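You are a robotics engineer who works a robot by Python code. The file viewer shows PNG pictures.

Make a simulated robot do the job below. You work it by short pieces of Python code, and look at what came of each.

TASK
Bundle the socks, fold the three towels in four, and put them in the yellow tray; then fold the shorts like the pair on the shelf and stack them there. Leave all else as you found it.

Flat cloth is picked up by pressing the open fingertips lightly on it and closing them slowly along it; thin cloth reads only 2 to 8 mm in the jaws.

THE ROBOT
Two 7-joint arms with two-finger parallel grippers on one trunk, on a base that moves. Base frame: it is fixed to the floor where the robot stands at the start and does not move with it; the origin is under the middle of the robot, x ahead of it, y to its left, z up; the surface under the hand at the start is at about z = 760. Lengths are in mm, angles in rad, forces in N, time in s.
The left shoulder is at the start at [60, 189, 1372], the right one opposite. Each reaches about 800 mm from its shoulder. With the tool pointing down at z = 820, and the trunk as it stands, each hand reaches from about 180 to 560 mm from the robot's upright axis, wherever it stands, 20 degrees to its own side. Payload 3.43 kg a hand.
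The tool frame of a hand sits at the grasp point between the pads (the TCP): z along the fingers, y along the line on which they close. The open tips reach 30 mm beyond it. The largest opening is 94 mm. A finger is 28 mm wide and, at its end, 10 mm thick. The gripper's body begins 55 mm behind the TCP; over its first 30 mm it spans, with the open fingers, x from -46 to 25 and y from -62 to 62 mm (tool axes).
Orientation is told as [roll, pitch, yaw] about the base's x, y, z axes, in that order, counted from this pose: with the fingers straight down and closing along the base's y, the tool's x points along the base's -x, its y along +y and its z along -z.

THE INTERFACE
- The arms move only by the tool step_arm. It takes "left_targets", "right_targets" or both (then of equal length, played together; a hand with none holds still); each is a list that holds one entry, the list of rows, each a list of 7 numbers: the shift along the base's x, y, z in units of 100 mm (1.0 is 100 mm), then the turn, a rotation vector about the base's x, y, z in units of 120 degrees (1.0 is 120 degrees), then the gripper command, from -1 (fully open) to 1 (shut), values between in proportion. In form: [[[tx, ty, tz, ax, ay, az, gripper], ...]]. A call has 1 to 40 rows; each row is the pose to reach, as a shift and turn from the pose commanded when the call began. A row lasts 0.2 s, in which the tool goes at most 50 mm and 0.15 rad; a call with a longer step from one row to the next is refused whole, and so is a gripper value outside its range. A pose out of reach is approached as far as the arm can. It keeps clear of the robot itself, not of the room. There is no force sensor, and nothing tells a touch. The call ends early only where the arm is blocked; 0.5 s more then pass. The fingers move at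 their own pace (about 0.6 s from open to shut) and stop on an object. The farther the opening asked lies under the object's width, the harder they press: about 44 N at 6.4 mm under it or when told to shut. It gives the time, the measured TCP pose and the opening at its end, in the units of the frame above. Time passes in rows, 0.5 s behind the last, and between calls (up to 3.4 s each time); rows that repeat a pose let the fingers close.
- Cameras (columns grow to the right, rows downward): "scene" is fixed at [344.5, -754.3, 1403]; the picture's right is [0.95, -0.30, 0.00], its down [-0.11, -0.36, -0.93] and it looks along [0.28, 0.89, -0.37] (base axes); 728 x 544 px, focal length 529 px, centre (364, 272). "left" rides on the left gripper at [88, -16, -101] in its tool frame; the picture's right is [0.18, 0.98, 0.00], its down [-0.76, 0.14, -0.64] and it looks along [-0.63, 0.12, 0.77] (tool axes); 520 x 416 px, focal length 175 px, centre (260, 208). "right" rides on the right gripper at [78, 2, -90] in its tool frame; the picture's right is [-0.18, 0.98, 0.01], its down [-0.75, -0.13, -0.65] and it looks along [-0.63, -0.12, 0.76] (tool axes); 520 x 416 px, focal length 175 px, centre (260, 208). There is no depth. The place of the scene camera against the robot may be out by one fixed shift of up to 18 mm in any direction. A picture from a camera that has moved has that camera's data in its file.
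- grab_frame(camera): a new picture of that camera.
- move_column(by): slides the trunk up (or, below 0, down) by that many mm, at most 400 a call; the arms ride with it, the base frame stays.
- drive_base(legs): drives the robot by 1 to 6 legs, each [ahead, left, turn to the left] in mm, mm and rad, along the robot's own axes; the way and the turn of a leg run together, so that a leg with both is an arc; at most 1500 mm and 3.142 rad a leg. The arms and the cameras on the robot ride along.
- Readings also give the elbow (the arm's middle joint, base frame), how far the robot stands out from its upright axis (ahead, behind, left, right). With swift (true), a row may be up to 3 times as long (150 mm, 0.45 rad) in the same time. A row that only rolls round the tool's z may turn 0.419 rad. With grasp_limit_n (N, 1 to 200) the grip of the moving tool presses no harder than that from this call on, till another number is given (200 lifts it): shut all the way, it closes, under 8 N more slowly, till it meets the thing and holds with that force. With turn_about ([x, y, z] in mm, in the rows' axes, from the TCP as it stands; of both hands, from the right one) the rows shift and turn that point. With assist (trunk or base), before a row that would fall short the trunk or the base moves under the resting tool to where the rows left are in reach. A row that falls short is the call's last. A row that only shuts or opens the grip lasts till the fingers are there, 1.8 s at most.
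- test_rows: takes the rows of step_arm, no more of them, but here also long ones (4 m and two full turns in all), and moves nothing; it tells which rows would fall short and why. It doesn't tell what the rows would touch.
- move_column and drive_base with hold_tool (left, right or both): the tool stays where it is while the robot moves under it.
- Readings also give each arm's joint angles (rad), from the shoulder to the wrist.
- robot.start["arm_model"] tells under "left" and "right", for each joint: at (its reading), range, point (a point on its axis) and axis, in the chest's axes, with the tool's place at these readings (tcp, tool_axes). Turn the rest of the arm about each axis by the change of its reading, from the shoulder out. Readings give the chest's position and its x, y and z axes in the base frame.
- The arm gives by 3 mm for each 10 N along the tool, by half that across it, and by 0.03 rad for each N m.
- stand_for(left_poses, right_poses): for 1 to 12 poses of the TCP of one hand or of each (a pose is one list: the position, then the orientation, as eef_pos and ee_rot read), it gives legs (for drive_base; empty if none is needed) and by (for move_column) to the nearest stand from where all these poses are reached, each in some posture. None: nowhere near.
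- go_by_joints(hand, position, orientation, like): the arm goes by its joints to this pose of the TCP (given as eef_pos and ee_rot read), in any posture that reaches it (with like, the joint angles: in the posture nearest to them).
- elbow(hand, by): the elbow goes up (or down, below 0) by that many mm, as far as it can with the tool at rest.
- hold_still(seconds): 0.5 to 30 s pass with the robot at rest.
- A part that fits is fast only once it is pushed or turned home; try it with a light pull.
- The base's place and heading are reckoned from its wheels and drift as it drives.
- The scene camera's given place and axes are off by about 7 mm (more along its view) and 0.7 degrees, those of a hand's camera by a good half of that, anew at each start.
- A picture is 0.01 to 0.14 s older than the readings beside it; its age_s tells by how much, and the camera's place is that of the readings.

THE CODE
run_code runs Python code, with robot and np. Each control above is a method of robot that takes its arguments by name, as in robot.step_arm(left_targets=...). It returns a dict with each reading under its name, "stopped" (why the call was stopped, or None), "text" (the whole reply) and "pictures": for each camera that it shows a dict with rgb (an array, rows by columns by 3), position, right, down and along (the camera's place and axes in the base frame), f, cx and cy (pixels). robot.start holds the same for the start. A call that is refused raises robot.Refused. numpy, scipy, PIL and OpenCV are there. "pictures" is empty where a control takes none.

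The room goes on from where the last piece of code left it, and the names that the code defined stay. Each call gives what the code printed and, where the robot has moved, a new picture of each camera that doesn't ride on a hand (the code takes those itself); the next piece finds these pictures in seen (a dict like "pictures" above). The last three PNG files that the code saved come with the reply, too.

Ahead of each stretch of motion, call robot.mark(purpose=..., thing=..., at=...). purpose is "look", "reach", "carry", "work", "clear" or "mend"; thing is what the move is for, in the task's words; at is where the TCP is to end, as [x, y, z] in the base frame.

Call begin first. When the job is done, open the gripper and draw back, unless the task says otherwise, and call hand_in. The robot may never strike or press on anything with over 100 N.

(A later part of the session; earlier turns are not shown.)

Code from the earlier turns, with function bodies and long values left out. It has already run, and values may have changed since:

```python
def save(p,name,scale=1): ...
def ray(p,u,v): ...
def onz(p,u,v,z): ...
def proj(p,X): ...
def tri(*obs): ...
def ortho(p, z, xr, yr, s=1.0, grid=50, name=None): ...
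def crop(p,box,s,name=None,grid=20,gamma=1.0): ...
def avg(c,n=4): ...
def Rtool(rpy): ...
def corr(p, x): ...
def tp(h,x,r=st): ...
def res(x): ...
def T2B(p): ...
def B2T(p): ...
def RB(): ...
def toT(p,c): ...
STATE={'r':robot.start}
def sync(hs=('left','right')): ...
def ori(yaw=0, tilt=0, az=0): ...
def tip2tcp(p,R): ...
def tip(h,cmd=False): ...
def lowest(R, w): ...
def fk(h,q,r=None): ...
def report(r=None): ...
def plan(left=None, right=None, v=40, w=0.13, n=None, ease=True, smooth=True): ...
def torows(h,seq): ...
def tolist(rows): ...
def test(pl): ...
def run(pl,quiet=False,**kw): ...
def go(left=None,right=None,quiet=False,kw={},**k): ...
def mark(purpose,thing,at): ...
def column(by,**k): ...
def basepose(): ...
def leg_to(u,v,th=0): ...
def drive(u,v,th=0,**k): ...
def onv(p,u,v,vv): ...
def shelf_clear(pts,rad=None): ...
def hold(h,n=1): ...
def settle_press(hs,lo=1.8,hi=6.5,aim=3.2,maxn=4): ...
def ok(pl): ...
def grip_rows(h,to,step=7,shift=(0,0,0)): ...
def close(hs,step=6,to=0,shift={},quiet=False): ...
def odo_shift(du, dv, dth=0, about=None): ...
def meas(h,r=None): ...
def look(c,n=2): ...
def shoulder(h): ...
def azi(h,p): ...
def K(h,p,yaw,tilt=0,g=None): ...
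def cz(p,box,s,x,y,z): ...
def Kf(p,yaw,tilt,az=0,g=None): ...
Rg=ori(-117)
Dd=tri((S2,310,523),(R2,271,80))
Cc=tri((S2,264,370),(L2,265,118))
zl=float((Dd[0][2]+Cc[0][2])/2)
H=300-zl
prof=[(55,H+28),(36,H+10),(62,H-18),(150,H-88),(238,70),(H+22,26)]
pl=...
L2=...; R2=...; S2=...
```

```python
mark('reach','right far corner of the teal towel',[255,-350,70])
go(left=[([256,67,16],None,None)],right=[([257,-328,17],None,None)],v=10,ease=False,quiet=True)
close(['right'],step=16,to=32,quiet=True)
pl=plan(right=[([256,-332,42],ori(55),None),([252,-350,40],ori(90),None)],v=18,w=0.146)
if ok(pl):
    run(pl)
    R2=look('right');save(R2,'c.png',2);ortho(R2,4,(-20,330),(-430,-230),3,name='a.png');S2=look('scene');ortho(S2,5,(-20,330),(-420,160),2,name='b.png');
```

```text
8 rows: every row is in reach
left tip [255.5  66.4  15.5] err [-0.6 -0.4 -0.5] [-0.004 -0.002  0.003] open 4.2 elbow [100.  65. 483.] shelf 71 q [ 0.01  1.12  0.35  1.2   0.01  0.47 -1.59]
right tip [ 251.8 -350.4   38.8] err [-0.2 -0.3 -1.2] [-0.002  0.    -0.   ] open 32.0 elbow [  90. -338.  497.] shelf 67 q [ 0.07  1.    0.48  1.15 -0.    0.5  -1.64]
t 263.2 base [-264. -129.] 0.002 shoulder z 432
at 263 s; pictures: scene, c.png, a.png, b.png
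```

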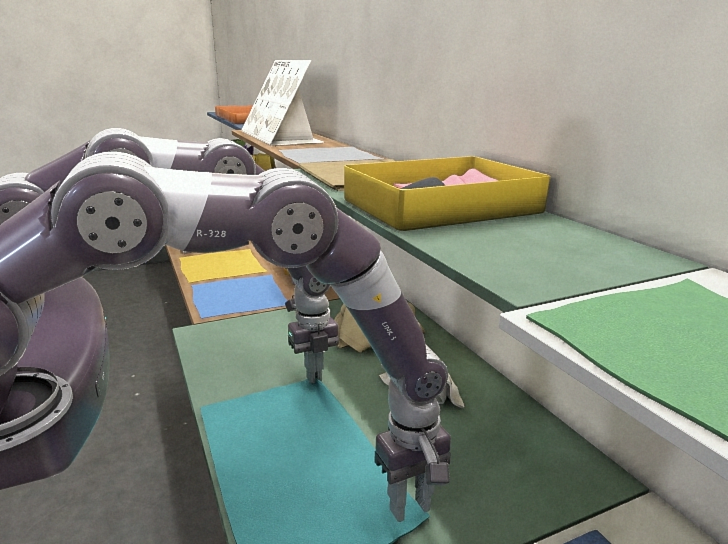

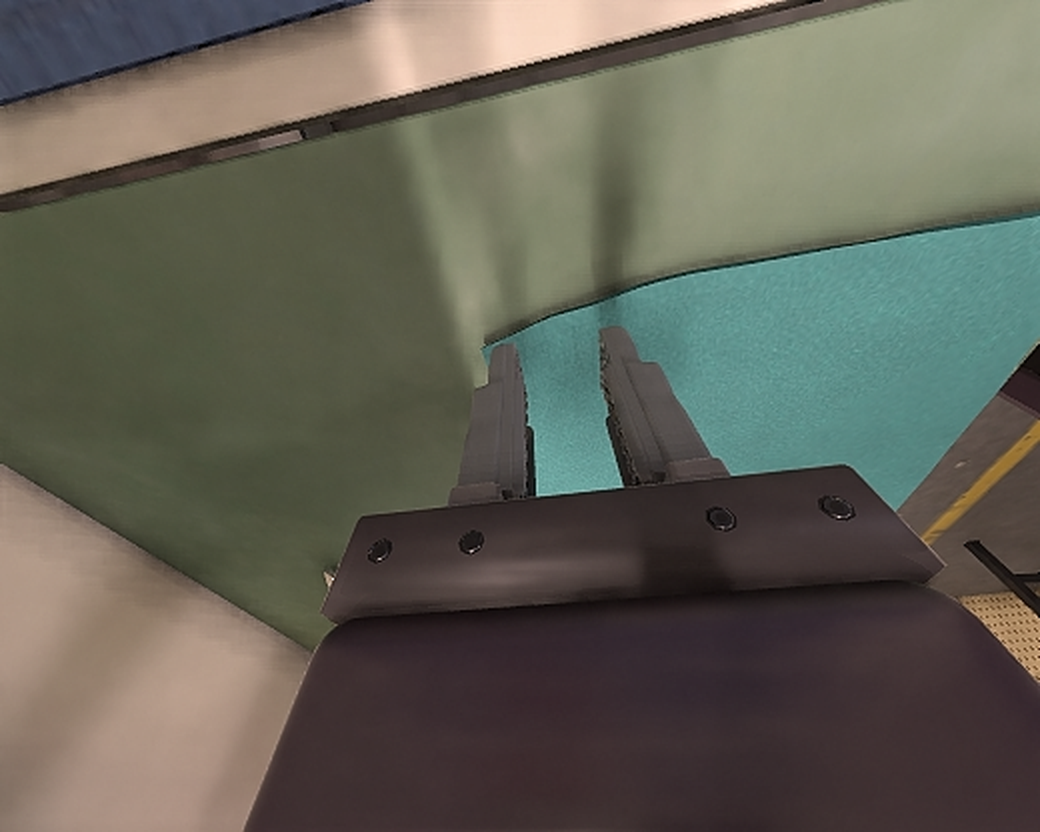

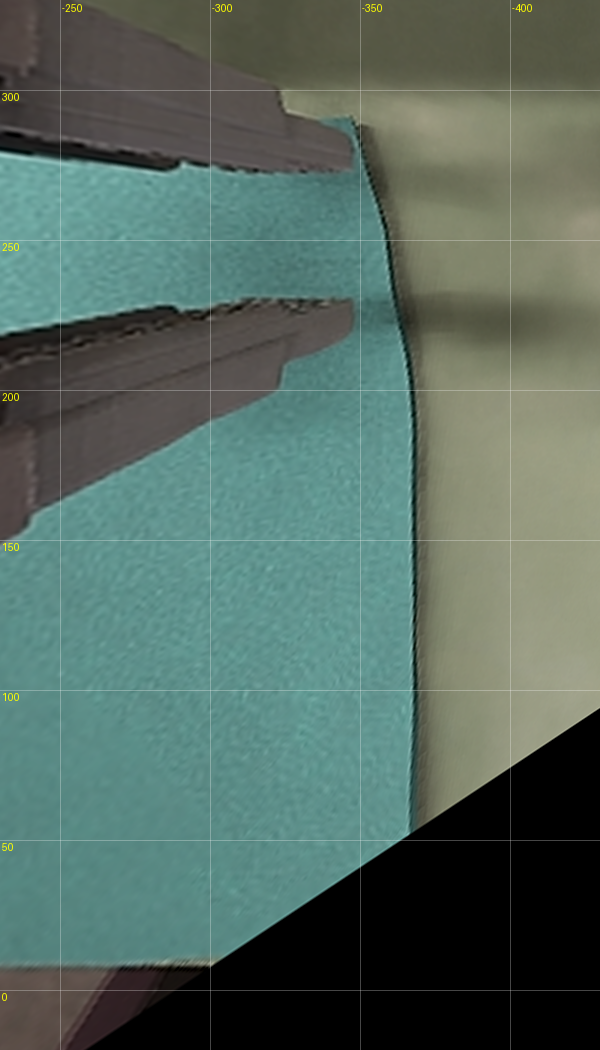

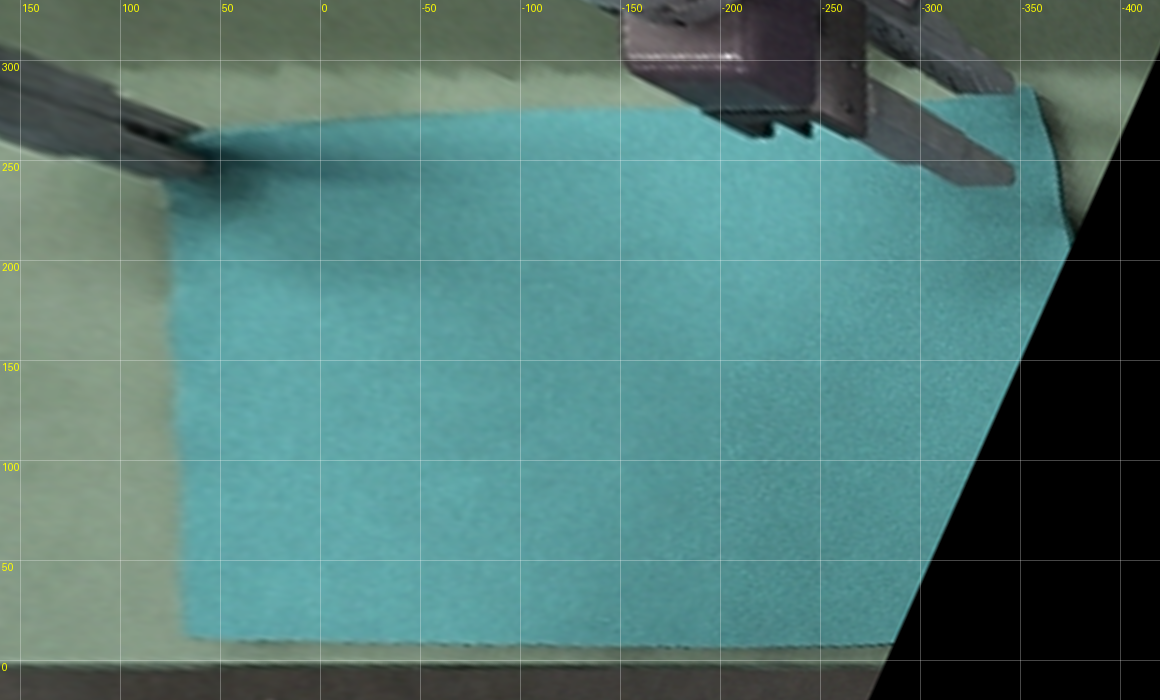

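```python
L2=look('left');ortho(L2,4,(-20,330),(-50,150),3,name='c.png')
go(right=[([273,-328,18],ori(90,4,180),None),([274,-327,-0.5],ori(90,5,180),None)],v=[18,10],quiet=True); settle_press(['right'])
close(['right'],shift={'right':(-11,0,0)})
assert STATE['r']['right_opening']>1.5
mark('work','teal towel',[45,-345,55])
prof=[(243,45,0),(200,82,0),(148,92,6),(92,74,14),(60,42,20)]
vl=np.linspace(64,52,5);vr=np.linspace(-329,-341,5)
pl=plan(left=[K('left',[u,vl[i],z],-90,t) for i,(u,z,t) in enumerate(prof)],right=[K('right',[u+2,vr[i],z],90,t) for i,(u,z,t) in enumerate(prof)],v=22,w=0.1)
if ok(pl): 
    run(pl)
    L2=look('left');R2=look('right')
    crop(L2,(60,40,460,300),3,'a.png',grid=0);crop(R2,(60,40,460,300),3,'b.png',grid=0);
```

```text
pressed: {'right': (np.float64(4.3), np.float64(4.8))}
left tip [255.3  67.   15.7] err [-0.8  0.1 -0.3] [-0.004 -0.002  0.003] open 4.2 elbow [ 99.  66. 483.] shelf 71 q [ 0.01  1.12  0.34  1.2   0.01  0.47 -1.59]
right tip [ 266.5 -326.4    4.1] err [3.2 0.7 4.6] [-0.004 -0.01   0.001] open 4.2 elbow [ 102. -322.  445.] shelf 63 q [ 0.02  1.24  0.37  0.94 -0.01  0.67 -1.58]
t 266.0 base [-264. -129.] 0.002 shoulder z 432
14 rows: every row is in reach
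left tip [59.  51.6 42.3] err [-0.9 -0.3  0.3] [-0.004  0.004  0.003] open 4.2 elbow [ 37.  53. 536.] shelf 240 q [-0.03  0.56  0.97  1.97 -0.01 -0.7  -1.53]
right tip [  61.7 -341.1   41.1] err [-0.3 -0.1 -0.9] [ 0.001  0.002 -0.003] open 3.9 elbow [  23. -337.  533.] shelf 248 q [ 0.09  0.46  1.12  1.84  0.   -0.63 -1.66]
t 269.2 base [-264. -129.] 0.002 shoulder z 428
at 270 s; pictures: scene, c.png, a.png, b.png
```

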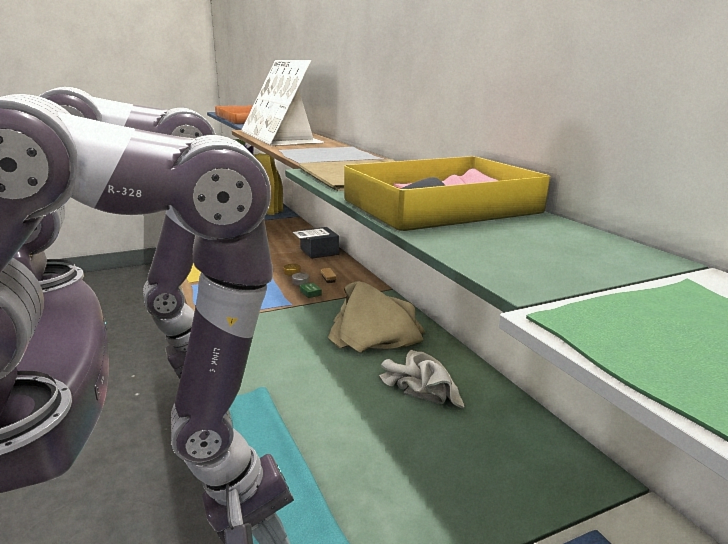

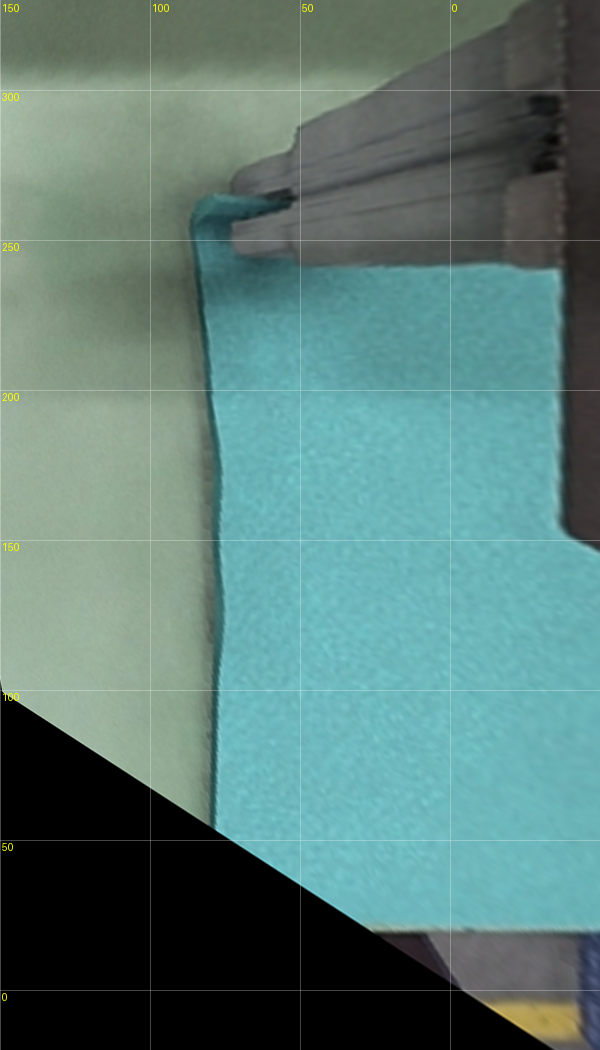

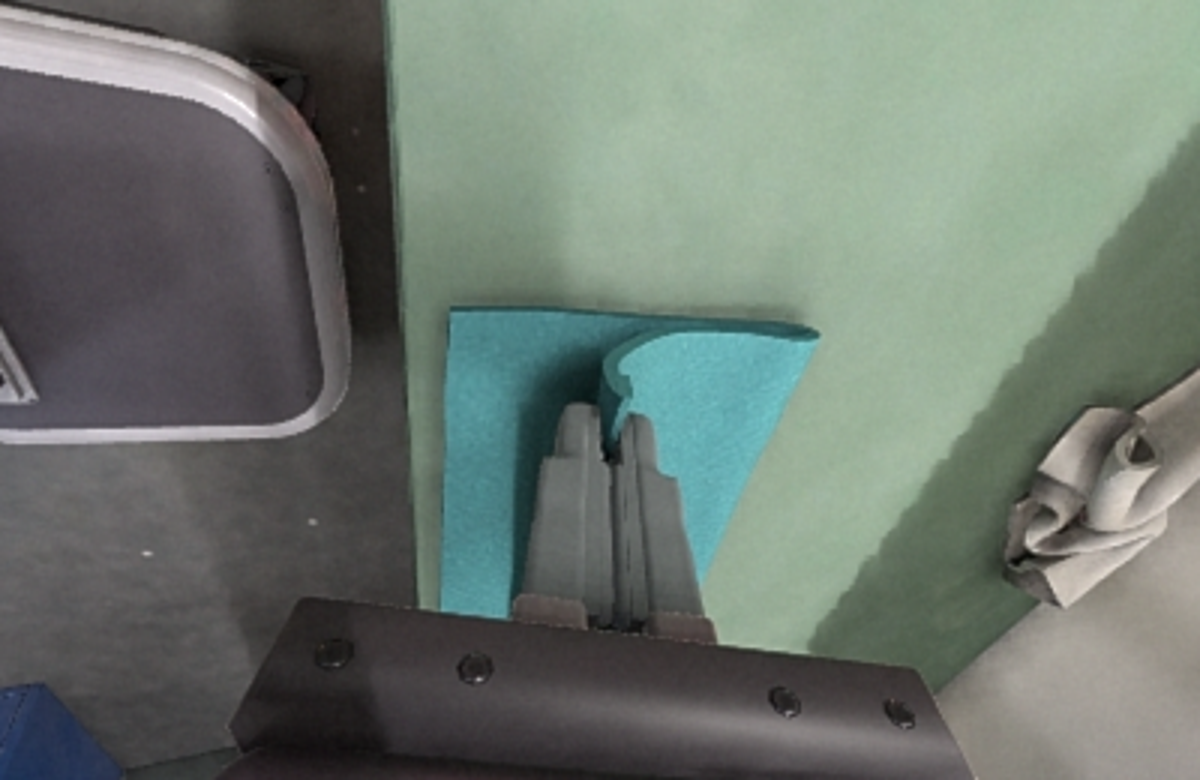

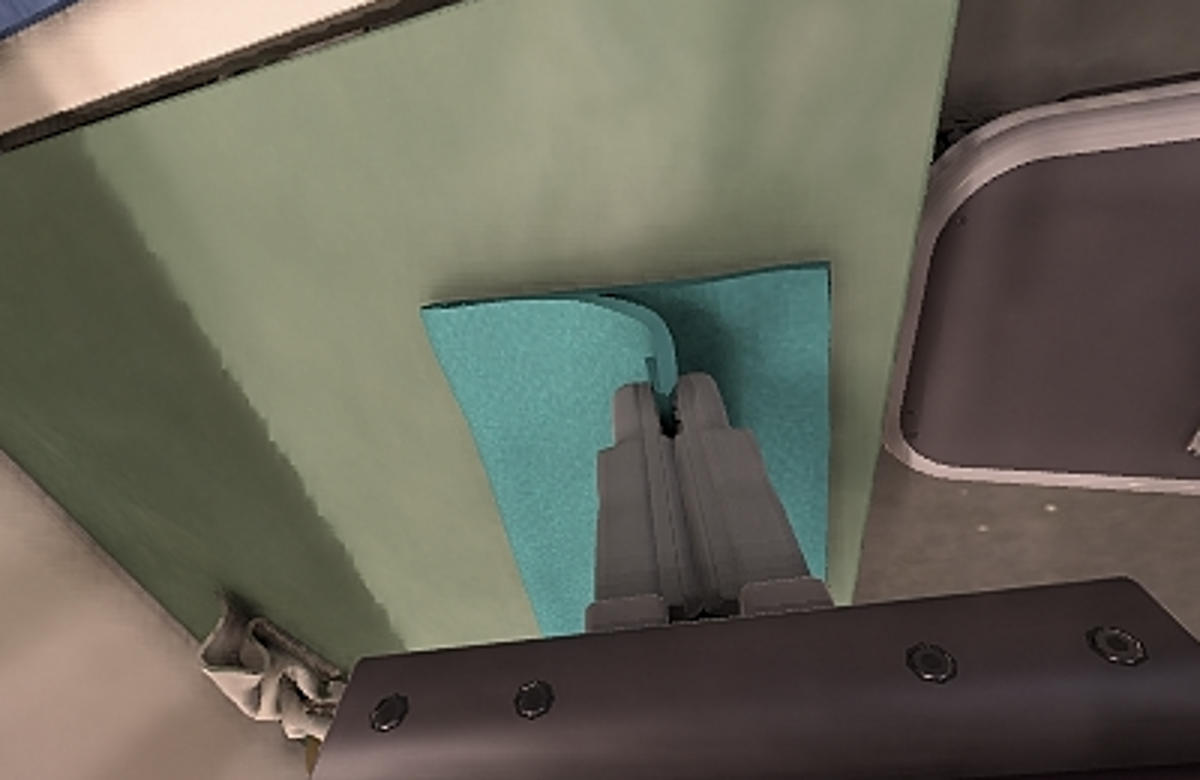

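```python
b=(60,40)
nl=cz(L2,b,3,450,311,4);nr=cz(R2,b,3,829,266,4)
print('L near',nl,'crease',cz(L2,b,3,820,334,6)); print('R near',nr,'crease',cz(R2,b,3,421,309,6))
ul=nl[0]+26;ur=nr[0]+26
pl=plan(left=[K('left',[ul+8,nl[1]-21,29],-90,23),K('left',[ul,nl[1]-21,17],-90,24)],right=[K('right',[ur+8,nr[1]+21,29],90,23),K('right',[ur,nr[1]+21,17],90,24)],v=10,w=0.08)
print(nl[1]-nr[1]-42)
if nl[1]-nr[1]-42<400 and ok(pl):
    run(pl)
    L2=look('left');R2=look('right')
    crop(L2,(60,40,460,300),3,'a.png',grid=0);crop(R2,(60,40,460,300),3,'b.png',grid=0);
```

```text
L near [21.7 74.9  4. ] crease [161.9  74.    6. ]
R near [  24.6 -370.     4. ] crease [ 160.5 -366.7    6. ]
402.9
at 270 s; pictures: none, as the robot has not moved
```

```python
pl=plan(left=[K('left',[54,51,29],-90,24),K('left',[48,50.5,17],-90,26)],right=[K('right',[57,-344,29],90,24),K('right',[51,-345,17],90,26)],v=10,w=0.08)
if ok(pl):
    run(pl,quiet=True)
    mark('clear','teal towel',[20,-345,90])
    close(['left','right'],step=12,to=24,shift={'left':(0,0,4),'right':(0,0,4)},quiet=True)
    L2=look('left');R2=look('right')
    crop(L2,(150,90,410,260),4,'a.png',grid=0);crop(R2,(150,90,410,260),4,'b.png',grid=0);
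```

```text
5 rows: every row is in reach
at 272 s; pictures: scene, a.png, b.png
```

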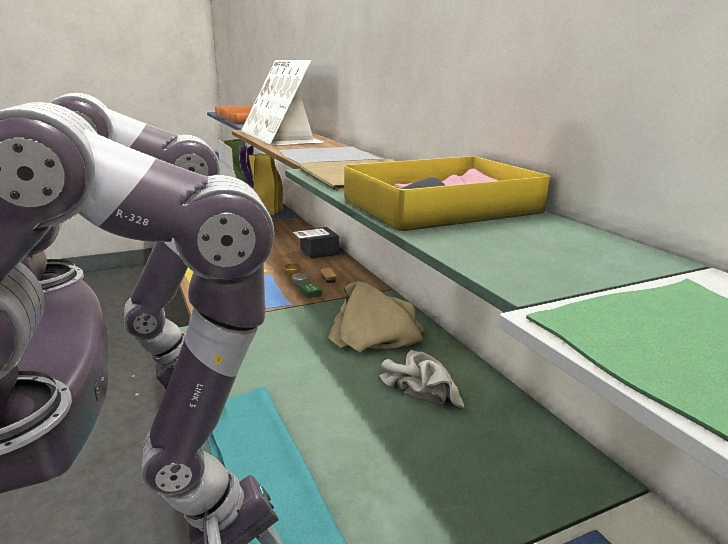

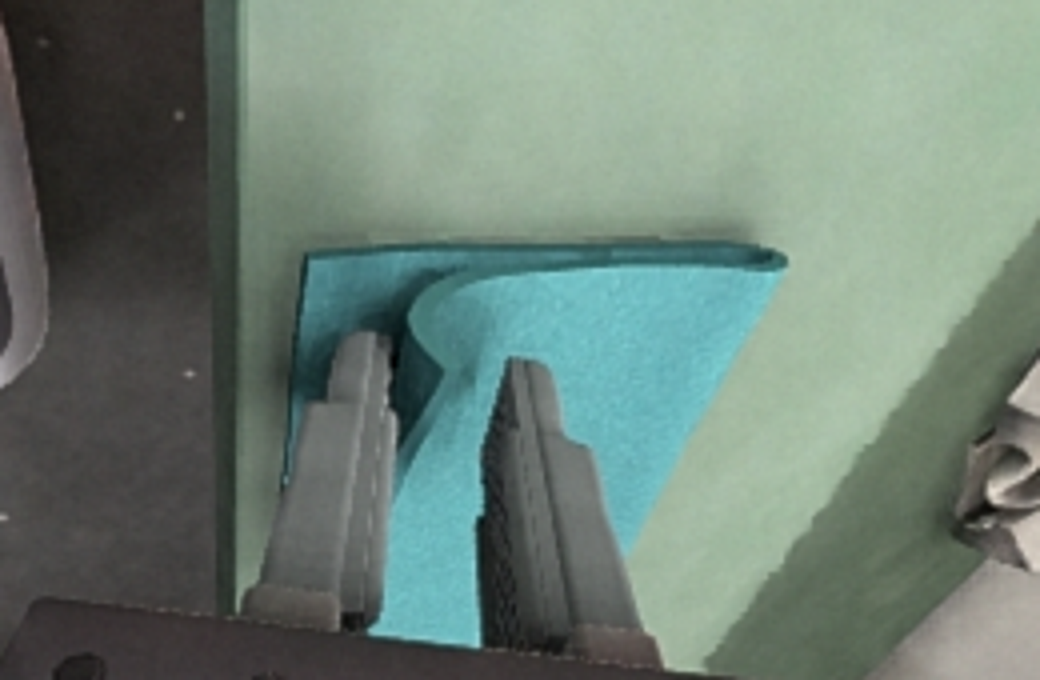

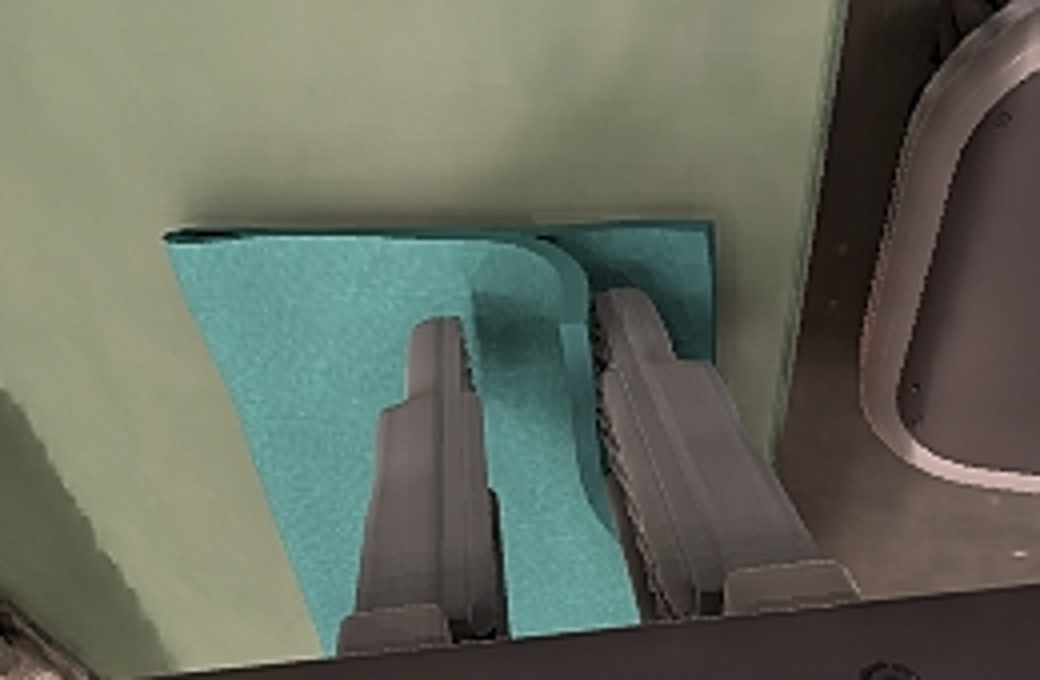

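```python
pl=plan(left=[K('left',[28,50.5,21],-90,19),K('left',[10,50.5,26],-90,12),K('left',[30,55,72],-88,0)],right=[K('right',[31,-345,21],90,19),K('right',[13,-345,26],90,12),K('right',[32,-340,72],86,0)],v=[12,12,22],w=0.1)
if ok(pl):
    run(pl,quiet=True)
    L2=look('left');R2=look('right');crop(L2,(110,40,450,260),3,'c.png',grid=0)
    mark('reach','left end of the teal towel',[92,58,70])
    Rg=ori(0,8,-90)
    pl=plan(left=[([105,160,120],ori(-76),None),([150,235,140],ori(-70),None),None],
        right=[([95,-215,95],ori(50),34),([112,-50,80],ori(18),42),([92,57,38],Rg,42)],v=[42,42,30],w=0.14)
    if ok(pl):
        run(pl)
        R2=look('right');save(R2,'a.png',2);ortho(R2,6,(0,220),(-40,130),4,name='b.png')
```

```text
8 rows: every row is in reach
14 rows: every row is in reach
left tip [149.4 234.9 139.8] err [-0.5 -0.  -0.2] [-0.003  0.001 -0.002] open 24.2 elbow [ 14. 171. 611.] shelf 133 q [ 0.45  0.6   0.45  1.64  0.    0.45 -1.68]
right tip [92.7 57.1 37.5] err [ 0.7  0.2 -0.5] [-0.003 -0.002 -0.006] open 42.1 elbow [-18. -58. 473.] shelf 212 q [-0.94  1.39 -0.1   1.24 -0.13  0.73  1.05]
t 278.1 base [-264. -129.] 0.002 shoulder z 432
at 278 s; pictures: scene, c.png, a.png, b.png
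```

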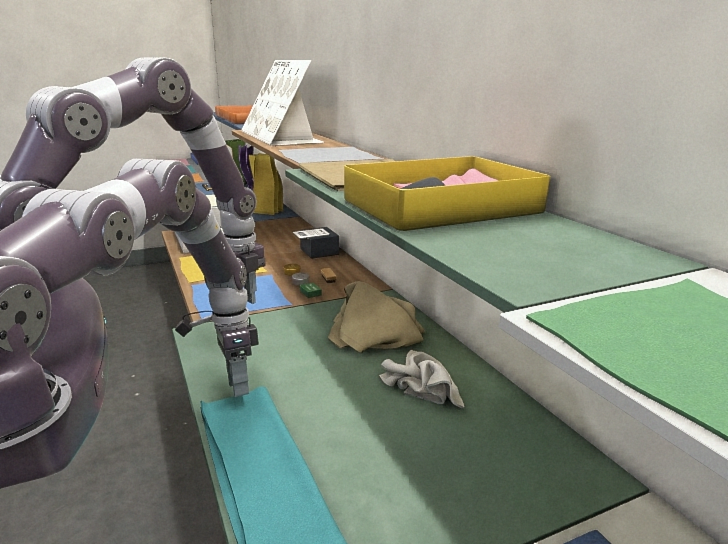

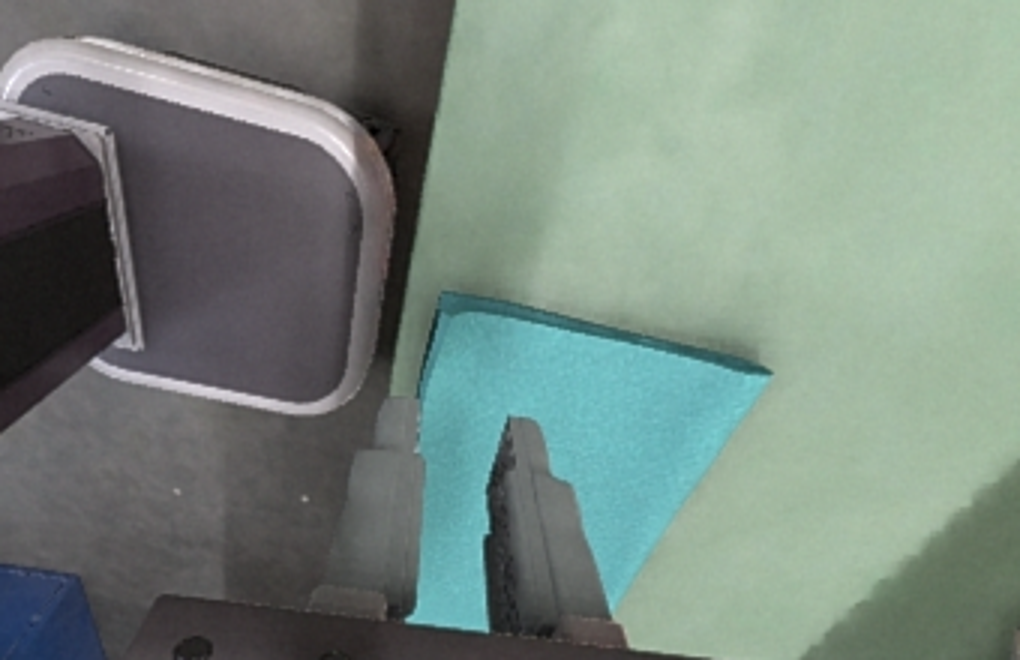

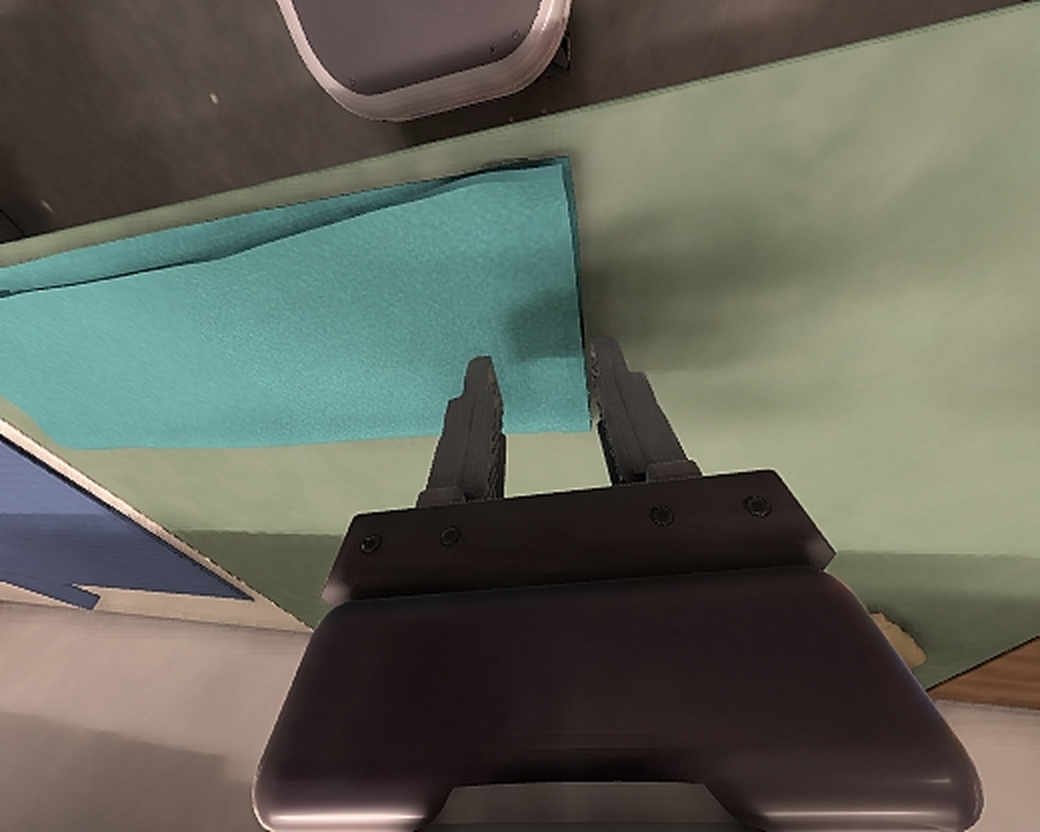

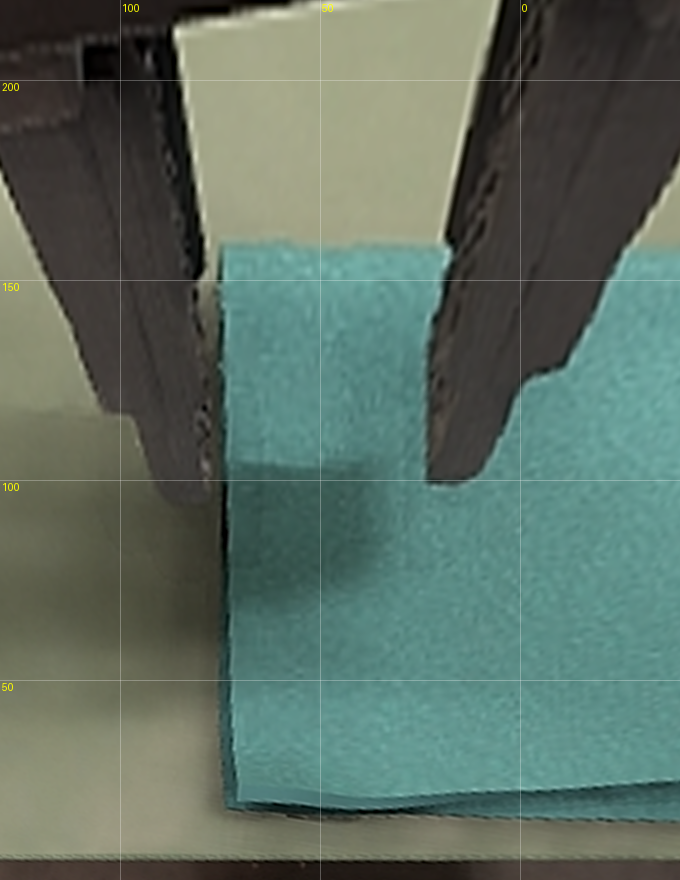

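```python
go(right=[([88,56,18],None,None),([88,56,0.8],None,None)],v=[15,10],quiet=True)
settle_press(['right'])
close(['right'],shift={'right':(0,-20,-1)})
mark('work','teal towel',[90,-355,50])
go(right=[([88,16,55],ori(0,5,-90),None)],v=18)
R2=look('right');crop(R2,(150,60,410,260),4,'c.png',grid=0)
if STATE['r']['right_opening']>4.5:
    pl=plan(right=[([89,-30,115],ori(0,2,-90),None),([91,-122,158],ori(0),None),([91,-220,140],ori(0,8,90),None),([91,-290,90],ori(0,18,90),None),([91,-318,50],ori(0,28,90),None)],v=[28,32,32,28,18],w=0.1)
    if ok(pl): run(pl)
    R2=look('right');crop(R2,(100,20,480,260),3,'a.png',grid=0);L2=look('left');crop(L2,(60,140,260,290),5,'b.png');
```

```text
pressed: {'right': (np.float64(5.6), np.float64(4.8))}
left tip [148.7 234.9 139.8] err [-1.3 -0.  -0.2] [-0.002 -0.001 -0.002] open 24.2 elbow [ 12. 171. 611.] shelf 134 q [ 0.45  0.61  0.45  1.64  0.    0.45 -1.68]
right tip [89.4 41.3  8.3] err [1.3 5.1 8.5] [ 0.007 -0.004 -0.004] open 8.6 elbow [-15. -61. 459.] shelf 223 q [-0.92  1.41 -0.06  1.26 -0.13  0.64  1.04]
t 281.0 base [-264. -129.] 0.002 shoulder z 432
left tip [149.6 234.8 139.8] err [-0.3 -0.1 -0.2] [-0.003  0.001 -0.002] open 24.2 elbow [ 14. 171. 611.] shelf 133 q [ 0.45  0.6   0.45  1.64  0.    0.45 -1.68]
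right tip [88.  15.8 54.3] err [ 0.1 -0.  -0.7] [-0.006  0.005  0.   ] open 7.8 elbow [ -9. -78. 518.] shelf 207 q [-0.88  1.2  -0.01  1.5  -0.11  0.53  0.97]
t 282.5 base [-264. -129.] 0.002 shoulder z 432
17 rows: every row is in reach
left tip [149.6 234.1 139.8] err [-0.3 -0.8 -0.2] [-0.003  0.001 -0.002] open 24.2 elbow [ 13. 169. 610.] shelf 133 q [ 0.46  0.6   0.45  1.64  0.    0.45 -1.68]
right tip [  91.9 -318.9   49.8] err [ 0.8 -0.7 -0.1] [-0.006  0.    -0.002] open 7.3 elbow [  30. -405.  525.] shelf 175 q [ 0.36  0.62  0.95  1.46  1.04  0.53 -1.37]
t 286.4 base [-264. -129.] 0.002 shoulder z 430
at 286 s; pictures: scene, c.png, a.png, b.png
```

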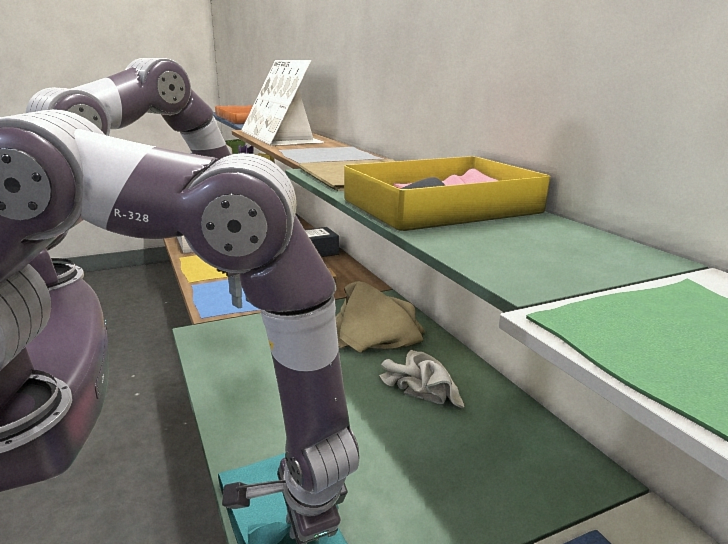

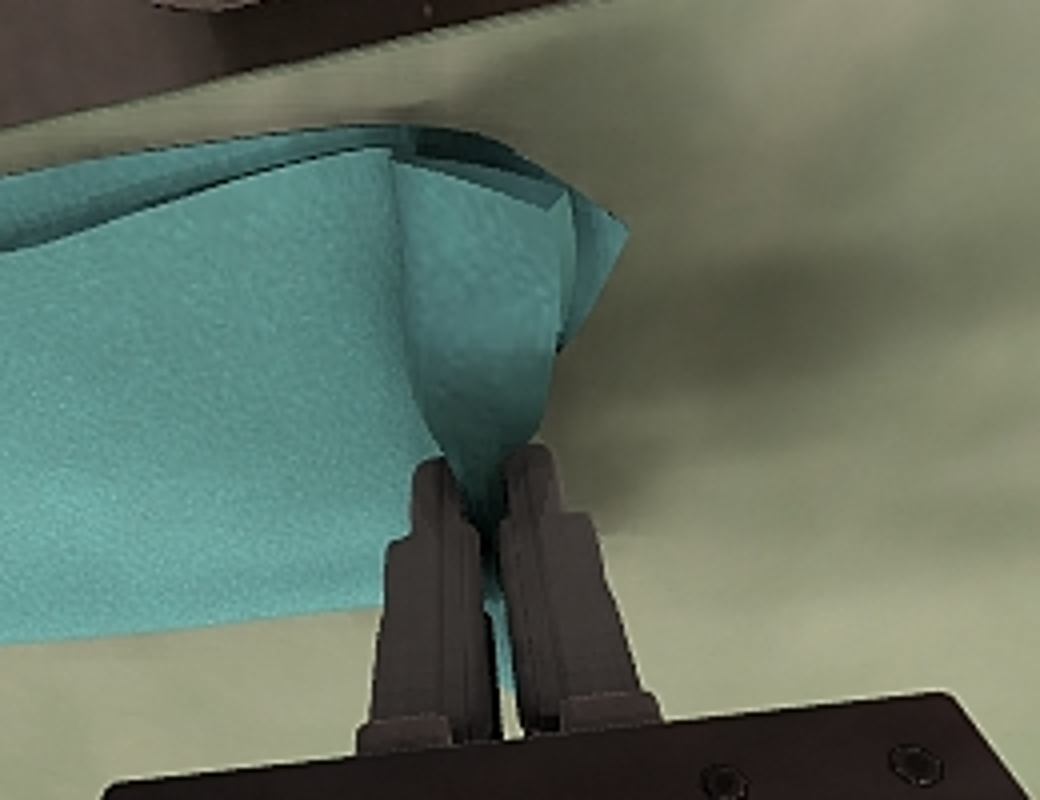

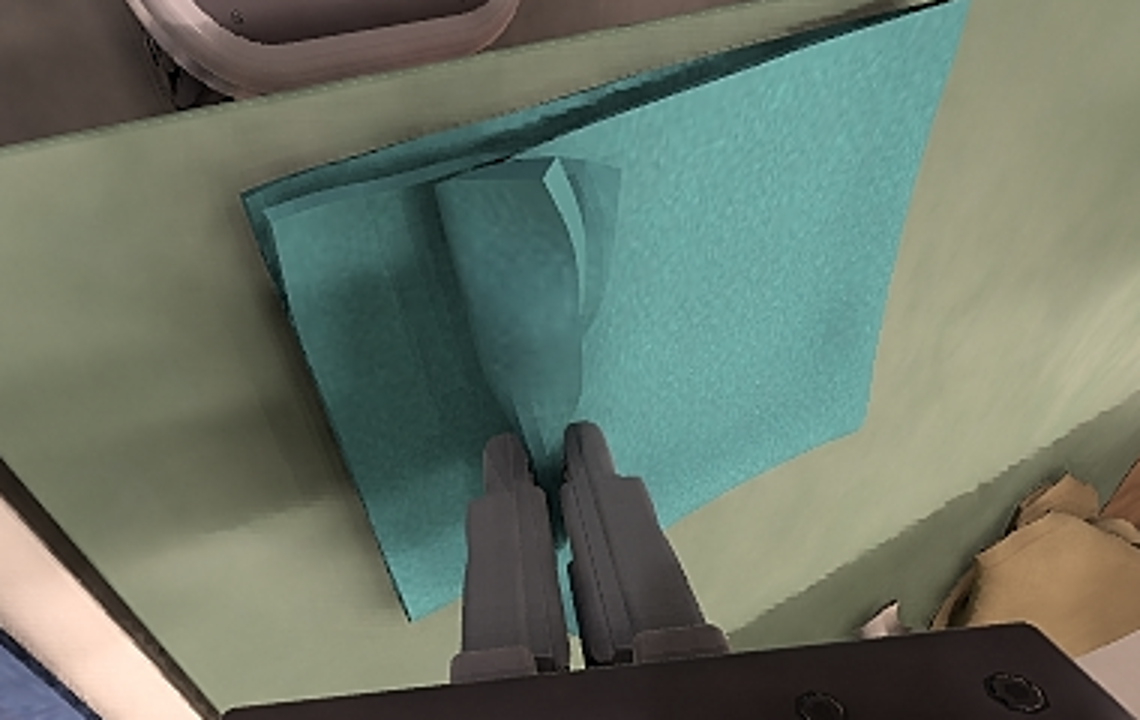

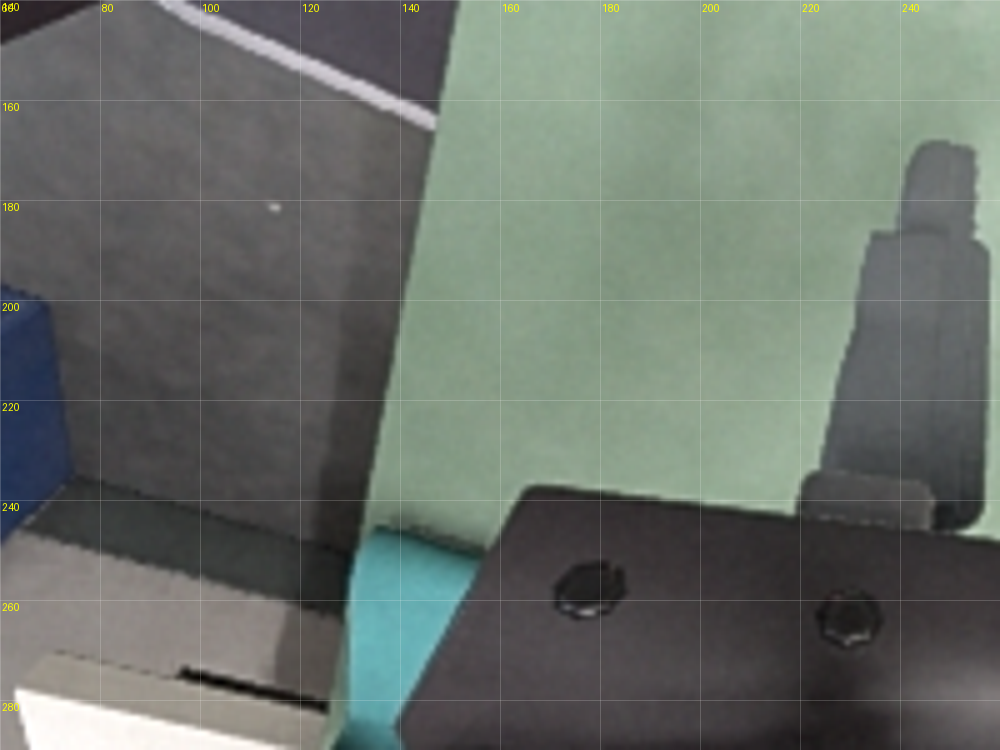

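```python
b=(100,20)
e1=cz(R2,b,3,243,193,4);e2=cz(R2,b,3,410,621,7);print(e1,e2,'crease',cz(L2,(60,140),5,375,532,10))
ve=(e1[1]+e2[1])/2; uc=(e1[0]+e2[0])/2
pl=plan(right=[([uc+1,ve+38,38],ori(0,36,90),None),([uc+1,ve+29,27],ori(0,42,90),None)],v=10,w=0.09)
if ok(pl):
    run(pl)
    R2=look('right');crop(R2,(100,20,480,260),3,'a.png',grid=0)
    L2=look('left');crop(L2,(60,140,260,290),5,'c.png')
    mark('clear','teal towel',[110,-420,110])
    close(['right'],step=14,to=50,shift={'right':(0,-4,12)},quiet=True)
    R2=look('right');crop(R2,(100,20,480,260),3,'b.png',grid=0)
```

```text
[  19.3 -361.9    4. ] [ 158.1 -362.     7. ] crease [  17.4 -134.3   10. ]
5 rows: every row is in reach
left tip [149.7 234.  139.8] err [-0.2 -0.9 -0.2] [-0.003  0.001 -0.002] open 24.2 elbow [ 13. 169. 610.] shelf 133 q [ 0.46  0.6   0.45  1.64  0.    0.45 -1.68]
right tip [  90.6 -333.2   26.3] err [ 0.8 -0.2 -0.6] [-0.004  0.002 -0.006] open 7.3 elbow [  30. -455.  467.] shelf 181 q [ 0.53  0.88  0.87  1.26  0.94  0.8  -1.42]
t 287.9 base [-264. -129.] 0.002 shoulder z 430
at 289 s; pictures: scene, a.png, c.png, b.png
```

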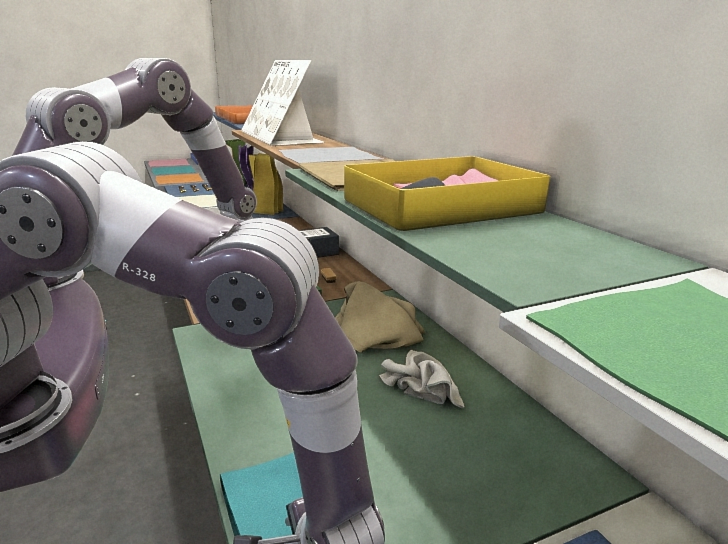

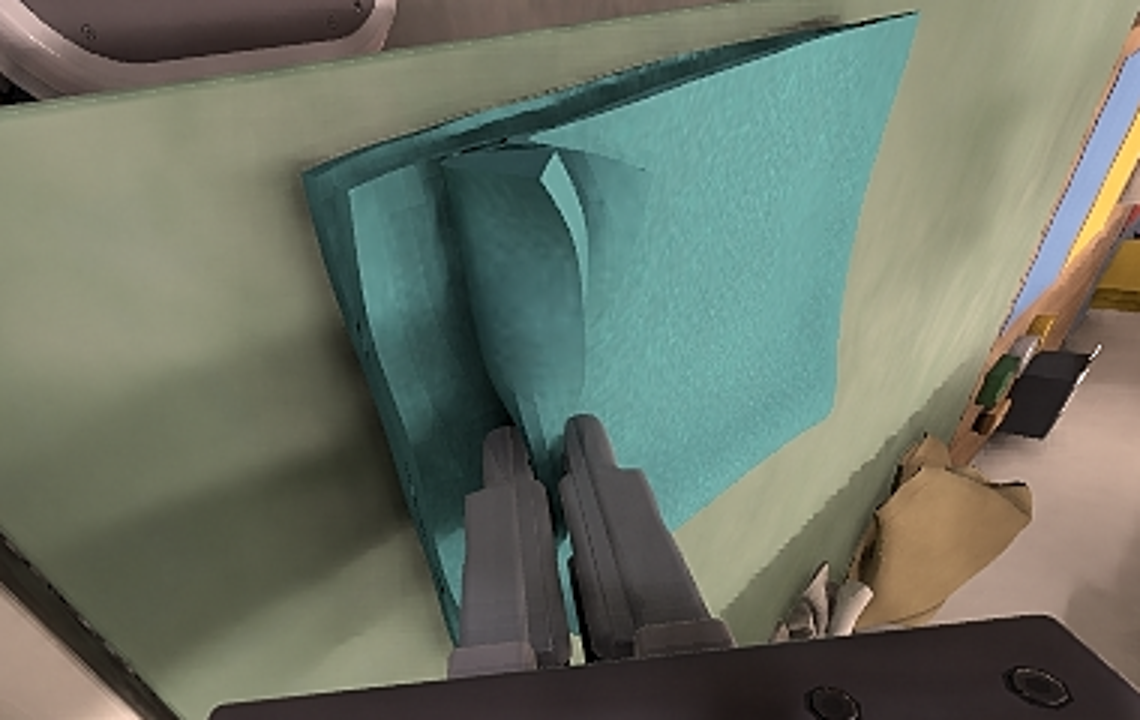

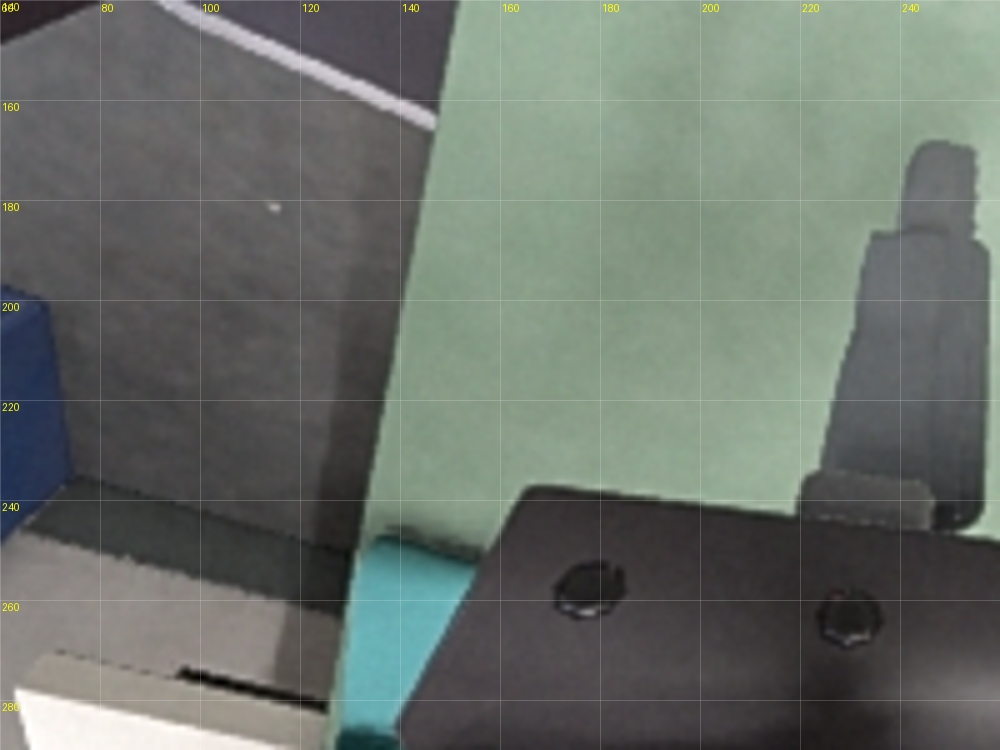

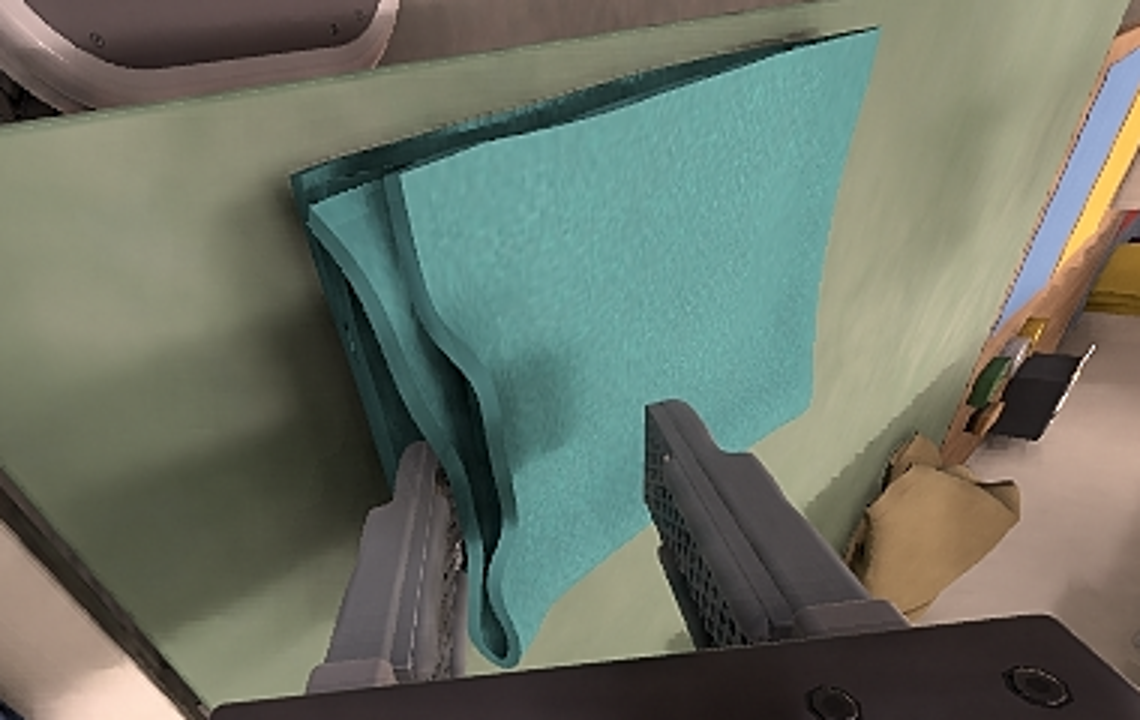

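```python
pl=plan(right=[([90,-376,62],ori(0,36,90),50),([125,-400,115],ori(0,16,90),50)],v=[16,28])
print(ok(pl))
run(pl)
report()
pr=look('right'); pL=look('left')
save(pr,'r.png',2); save(pL,'l.png',2)
```

```text
8 rows: every row is in reach
True
left tip [149.7 233.9 139.9] err [-0.2 -1.  -0.1] [-0.003  0.001 -0.002] open 24.2 elbow [ 13. 169. 610.] shelf 133 q [ 0.46  0.6   0.45  1.64  0.    0.45 -1.68]
right tip [ 124.9 -400.2  113. ] err [-0.2 -0.1 -1.9] [-0.005  0.    -0.002] open 49.9 elbow [  13. -415.  586.] shelf 137 q [ 0.42  0.51  0.74  1.57  0.54  0.5  -0.92]
t 291.9 base [-264. -129.] 0.002 shoulder z 430
left tip [149.7 233.9 139.9] err [-0.2 -1.  -0.1] [-0.003  0.001 -0.002] open 24.2 elbow [ 13. 169. 610.] shelf 133 q [ 0.46  0.6   0.45  1.64  0.    0.45 -1.68]
right tip [ 124.9 -400.2  113. ] err [-0.2 -0.1 -1.9] [-0.005  0.    -0.002] open 49.9 elbow [  13. -415.  586.] shelf 137 q [ 0.42  0.51  0.74  1.57  0.54  0.5  -0.92]
t 291.9 base [-264. -129.] 0.002 shoulder z 430
at 292 s; pictures: scene, r.png, l.png
```

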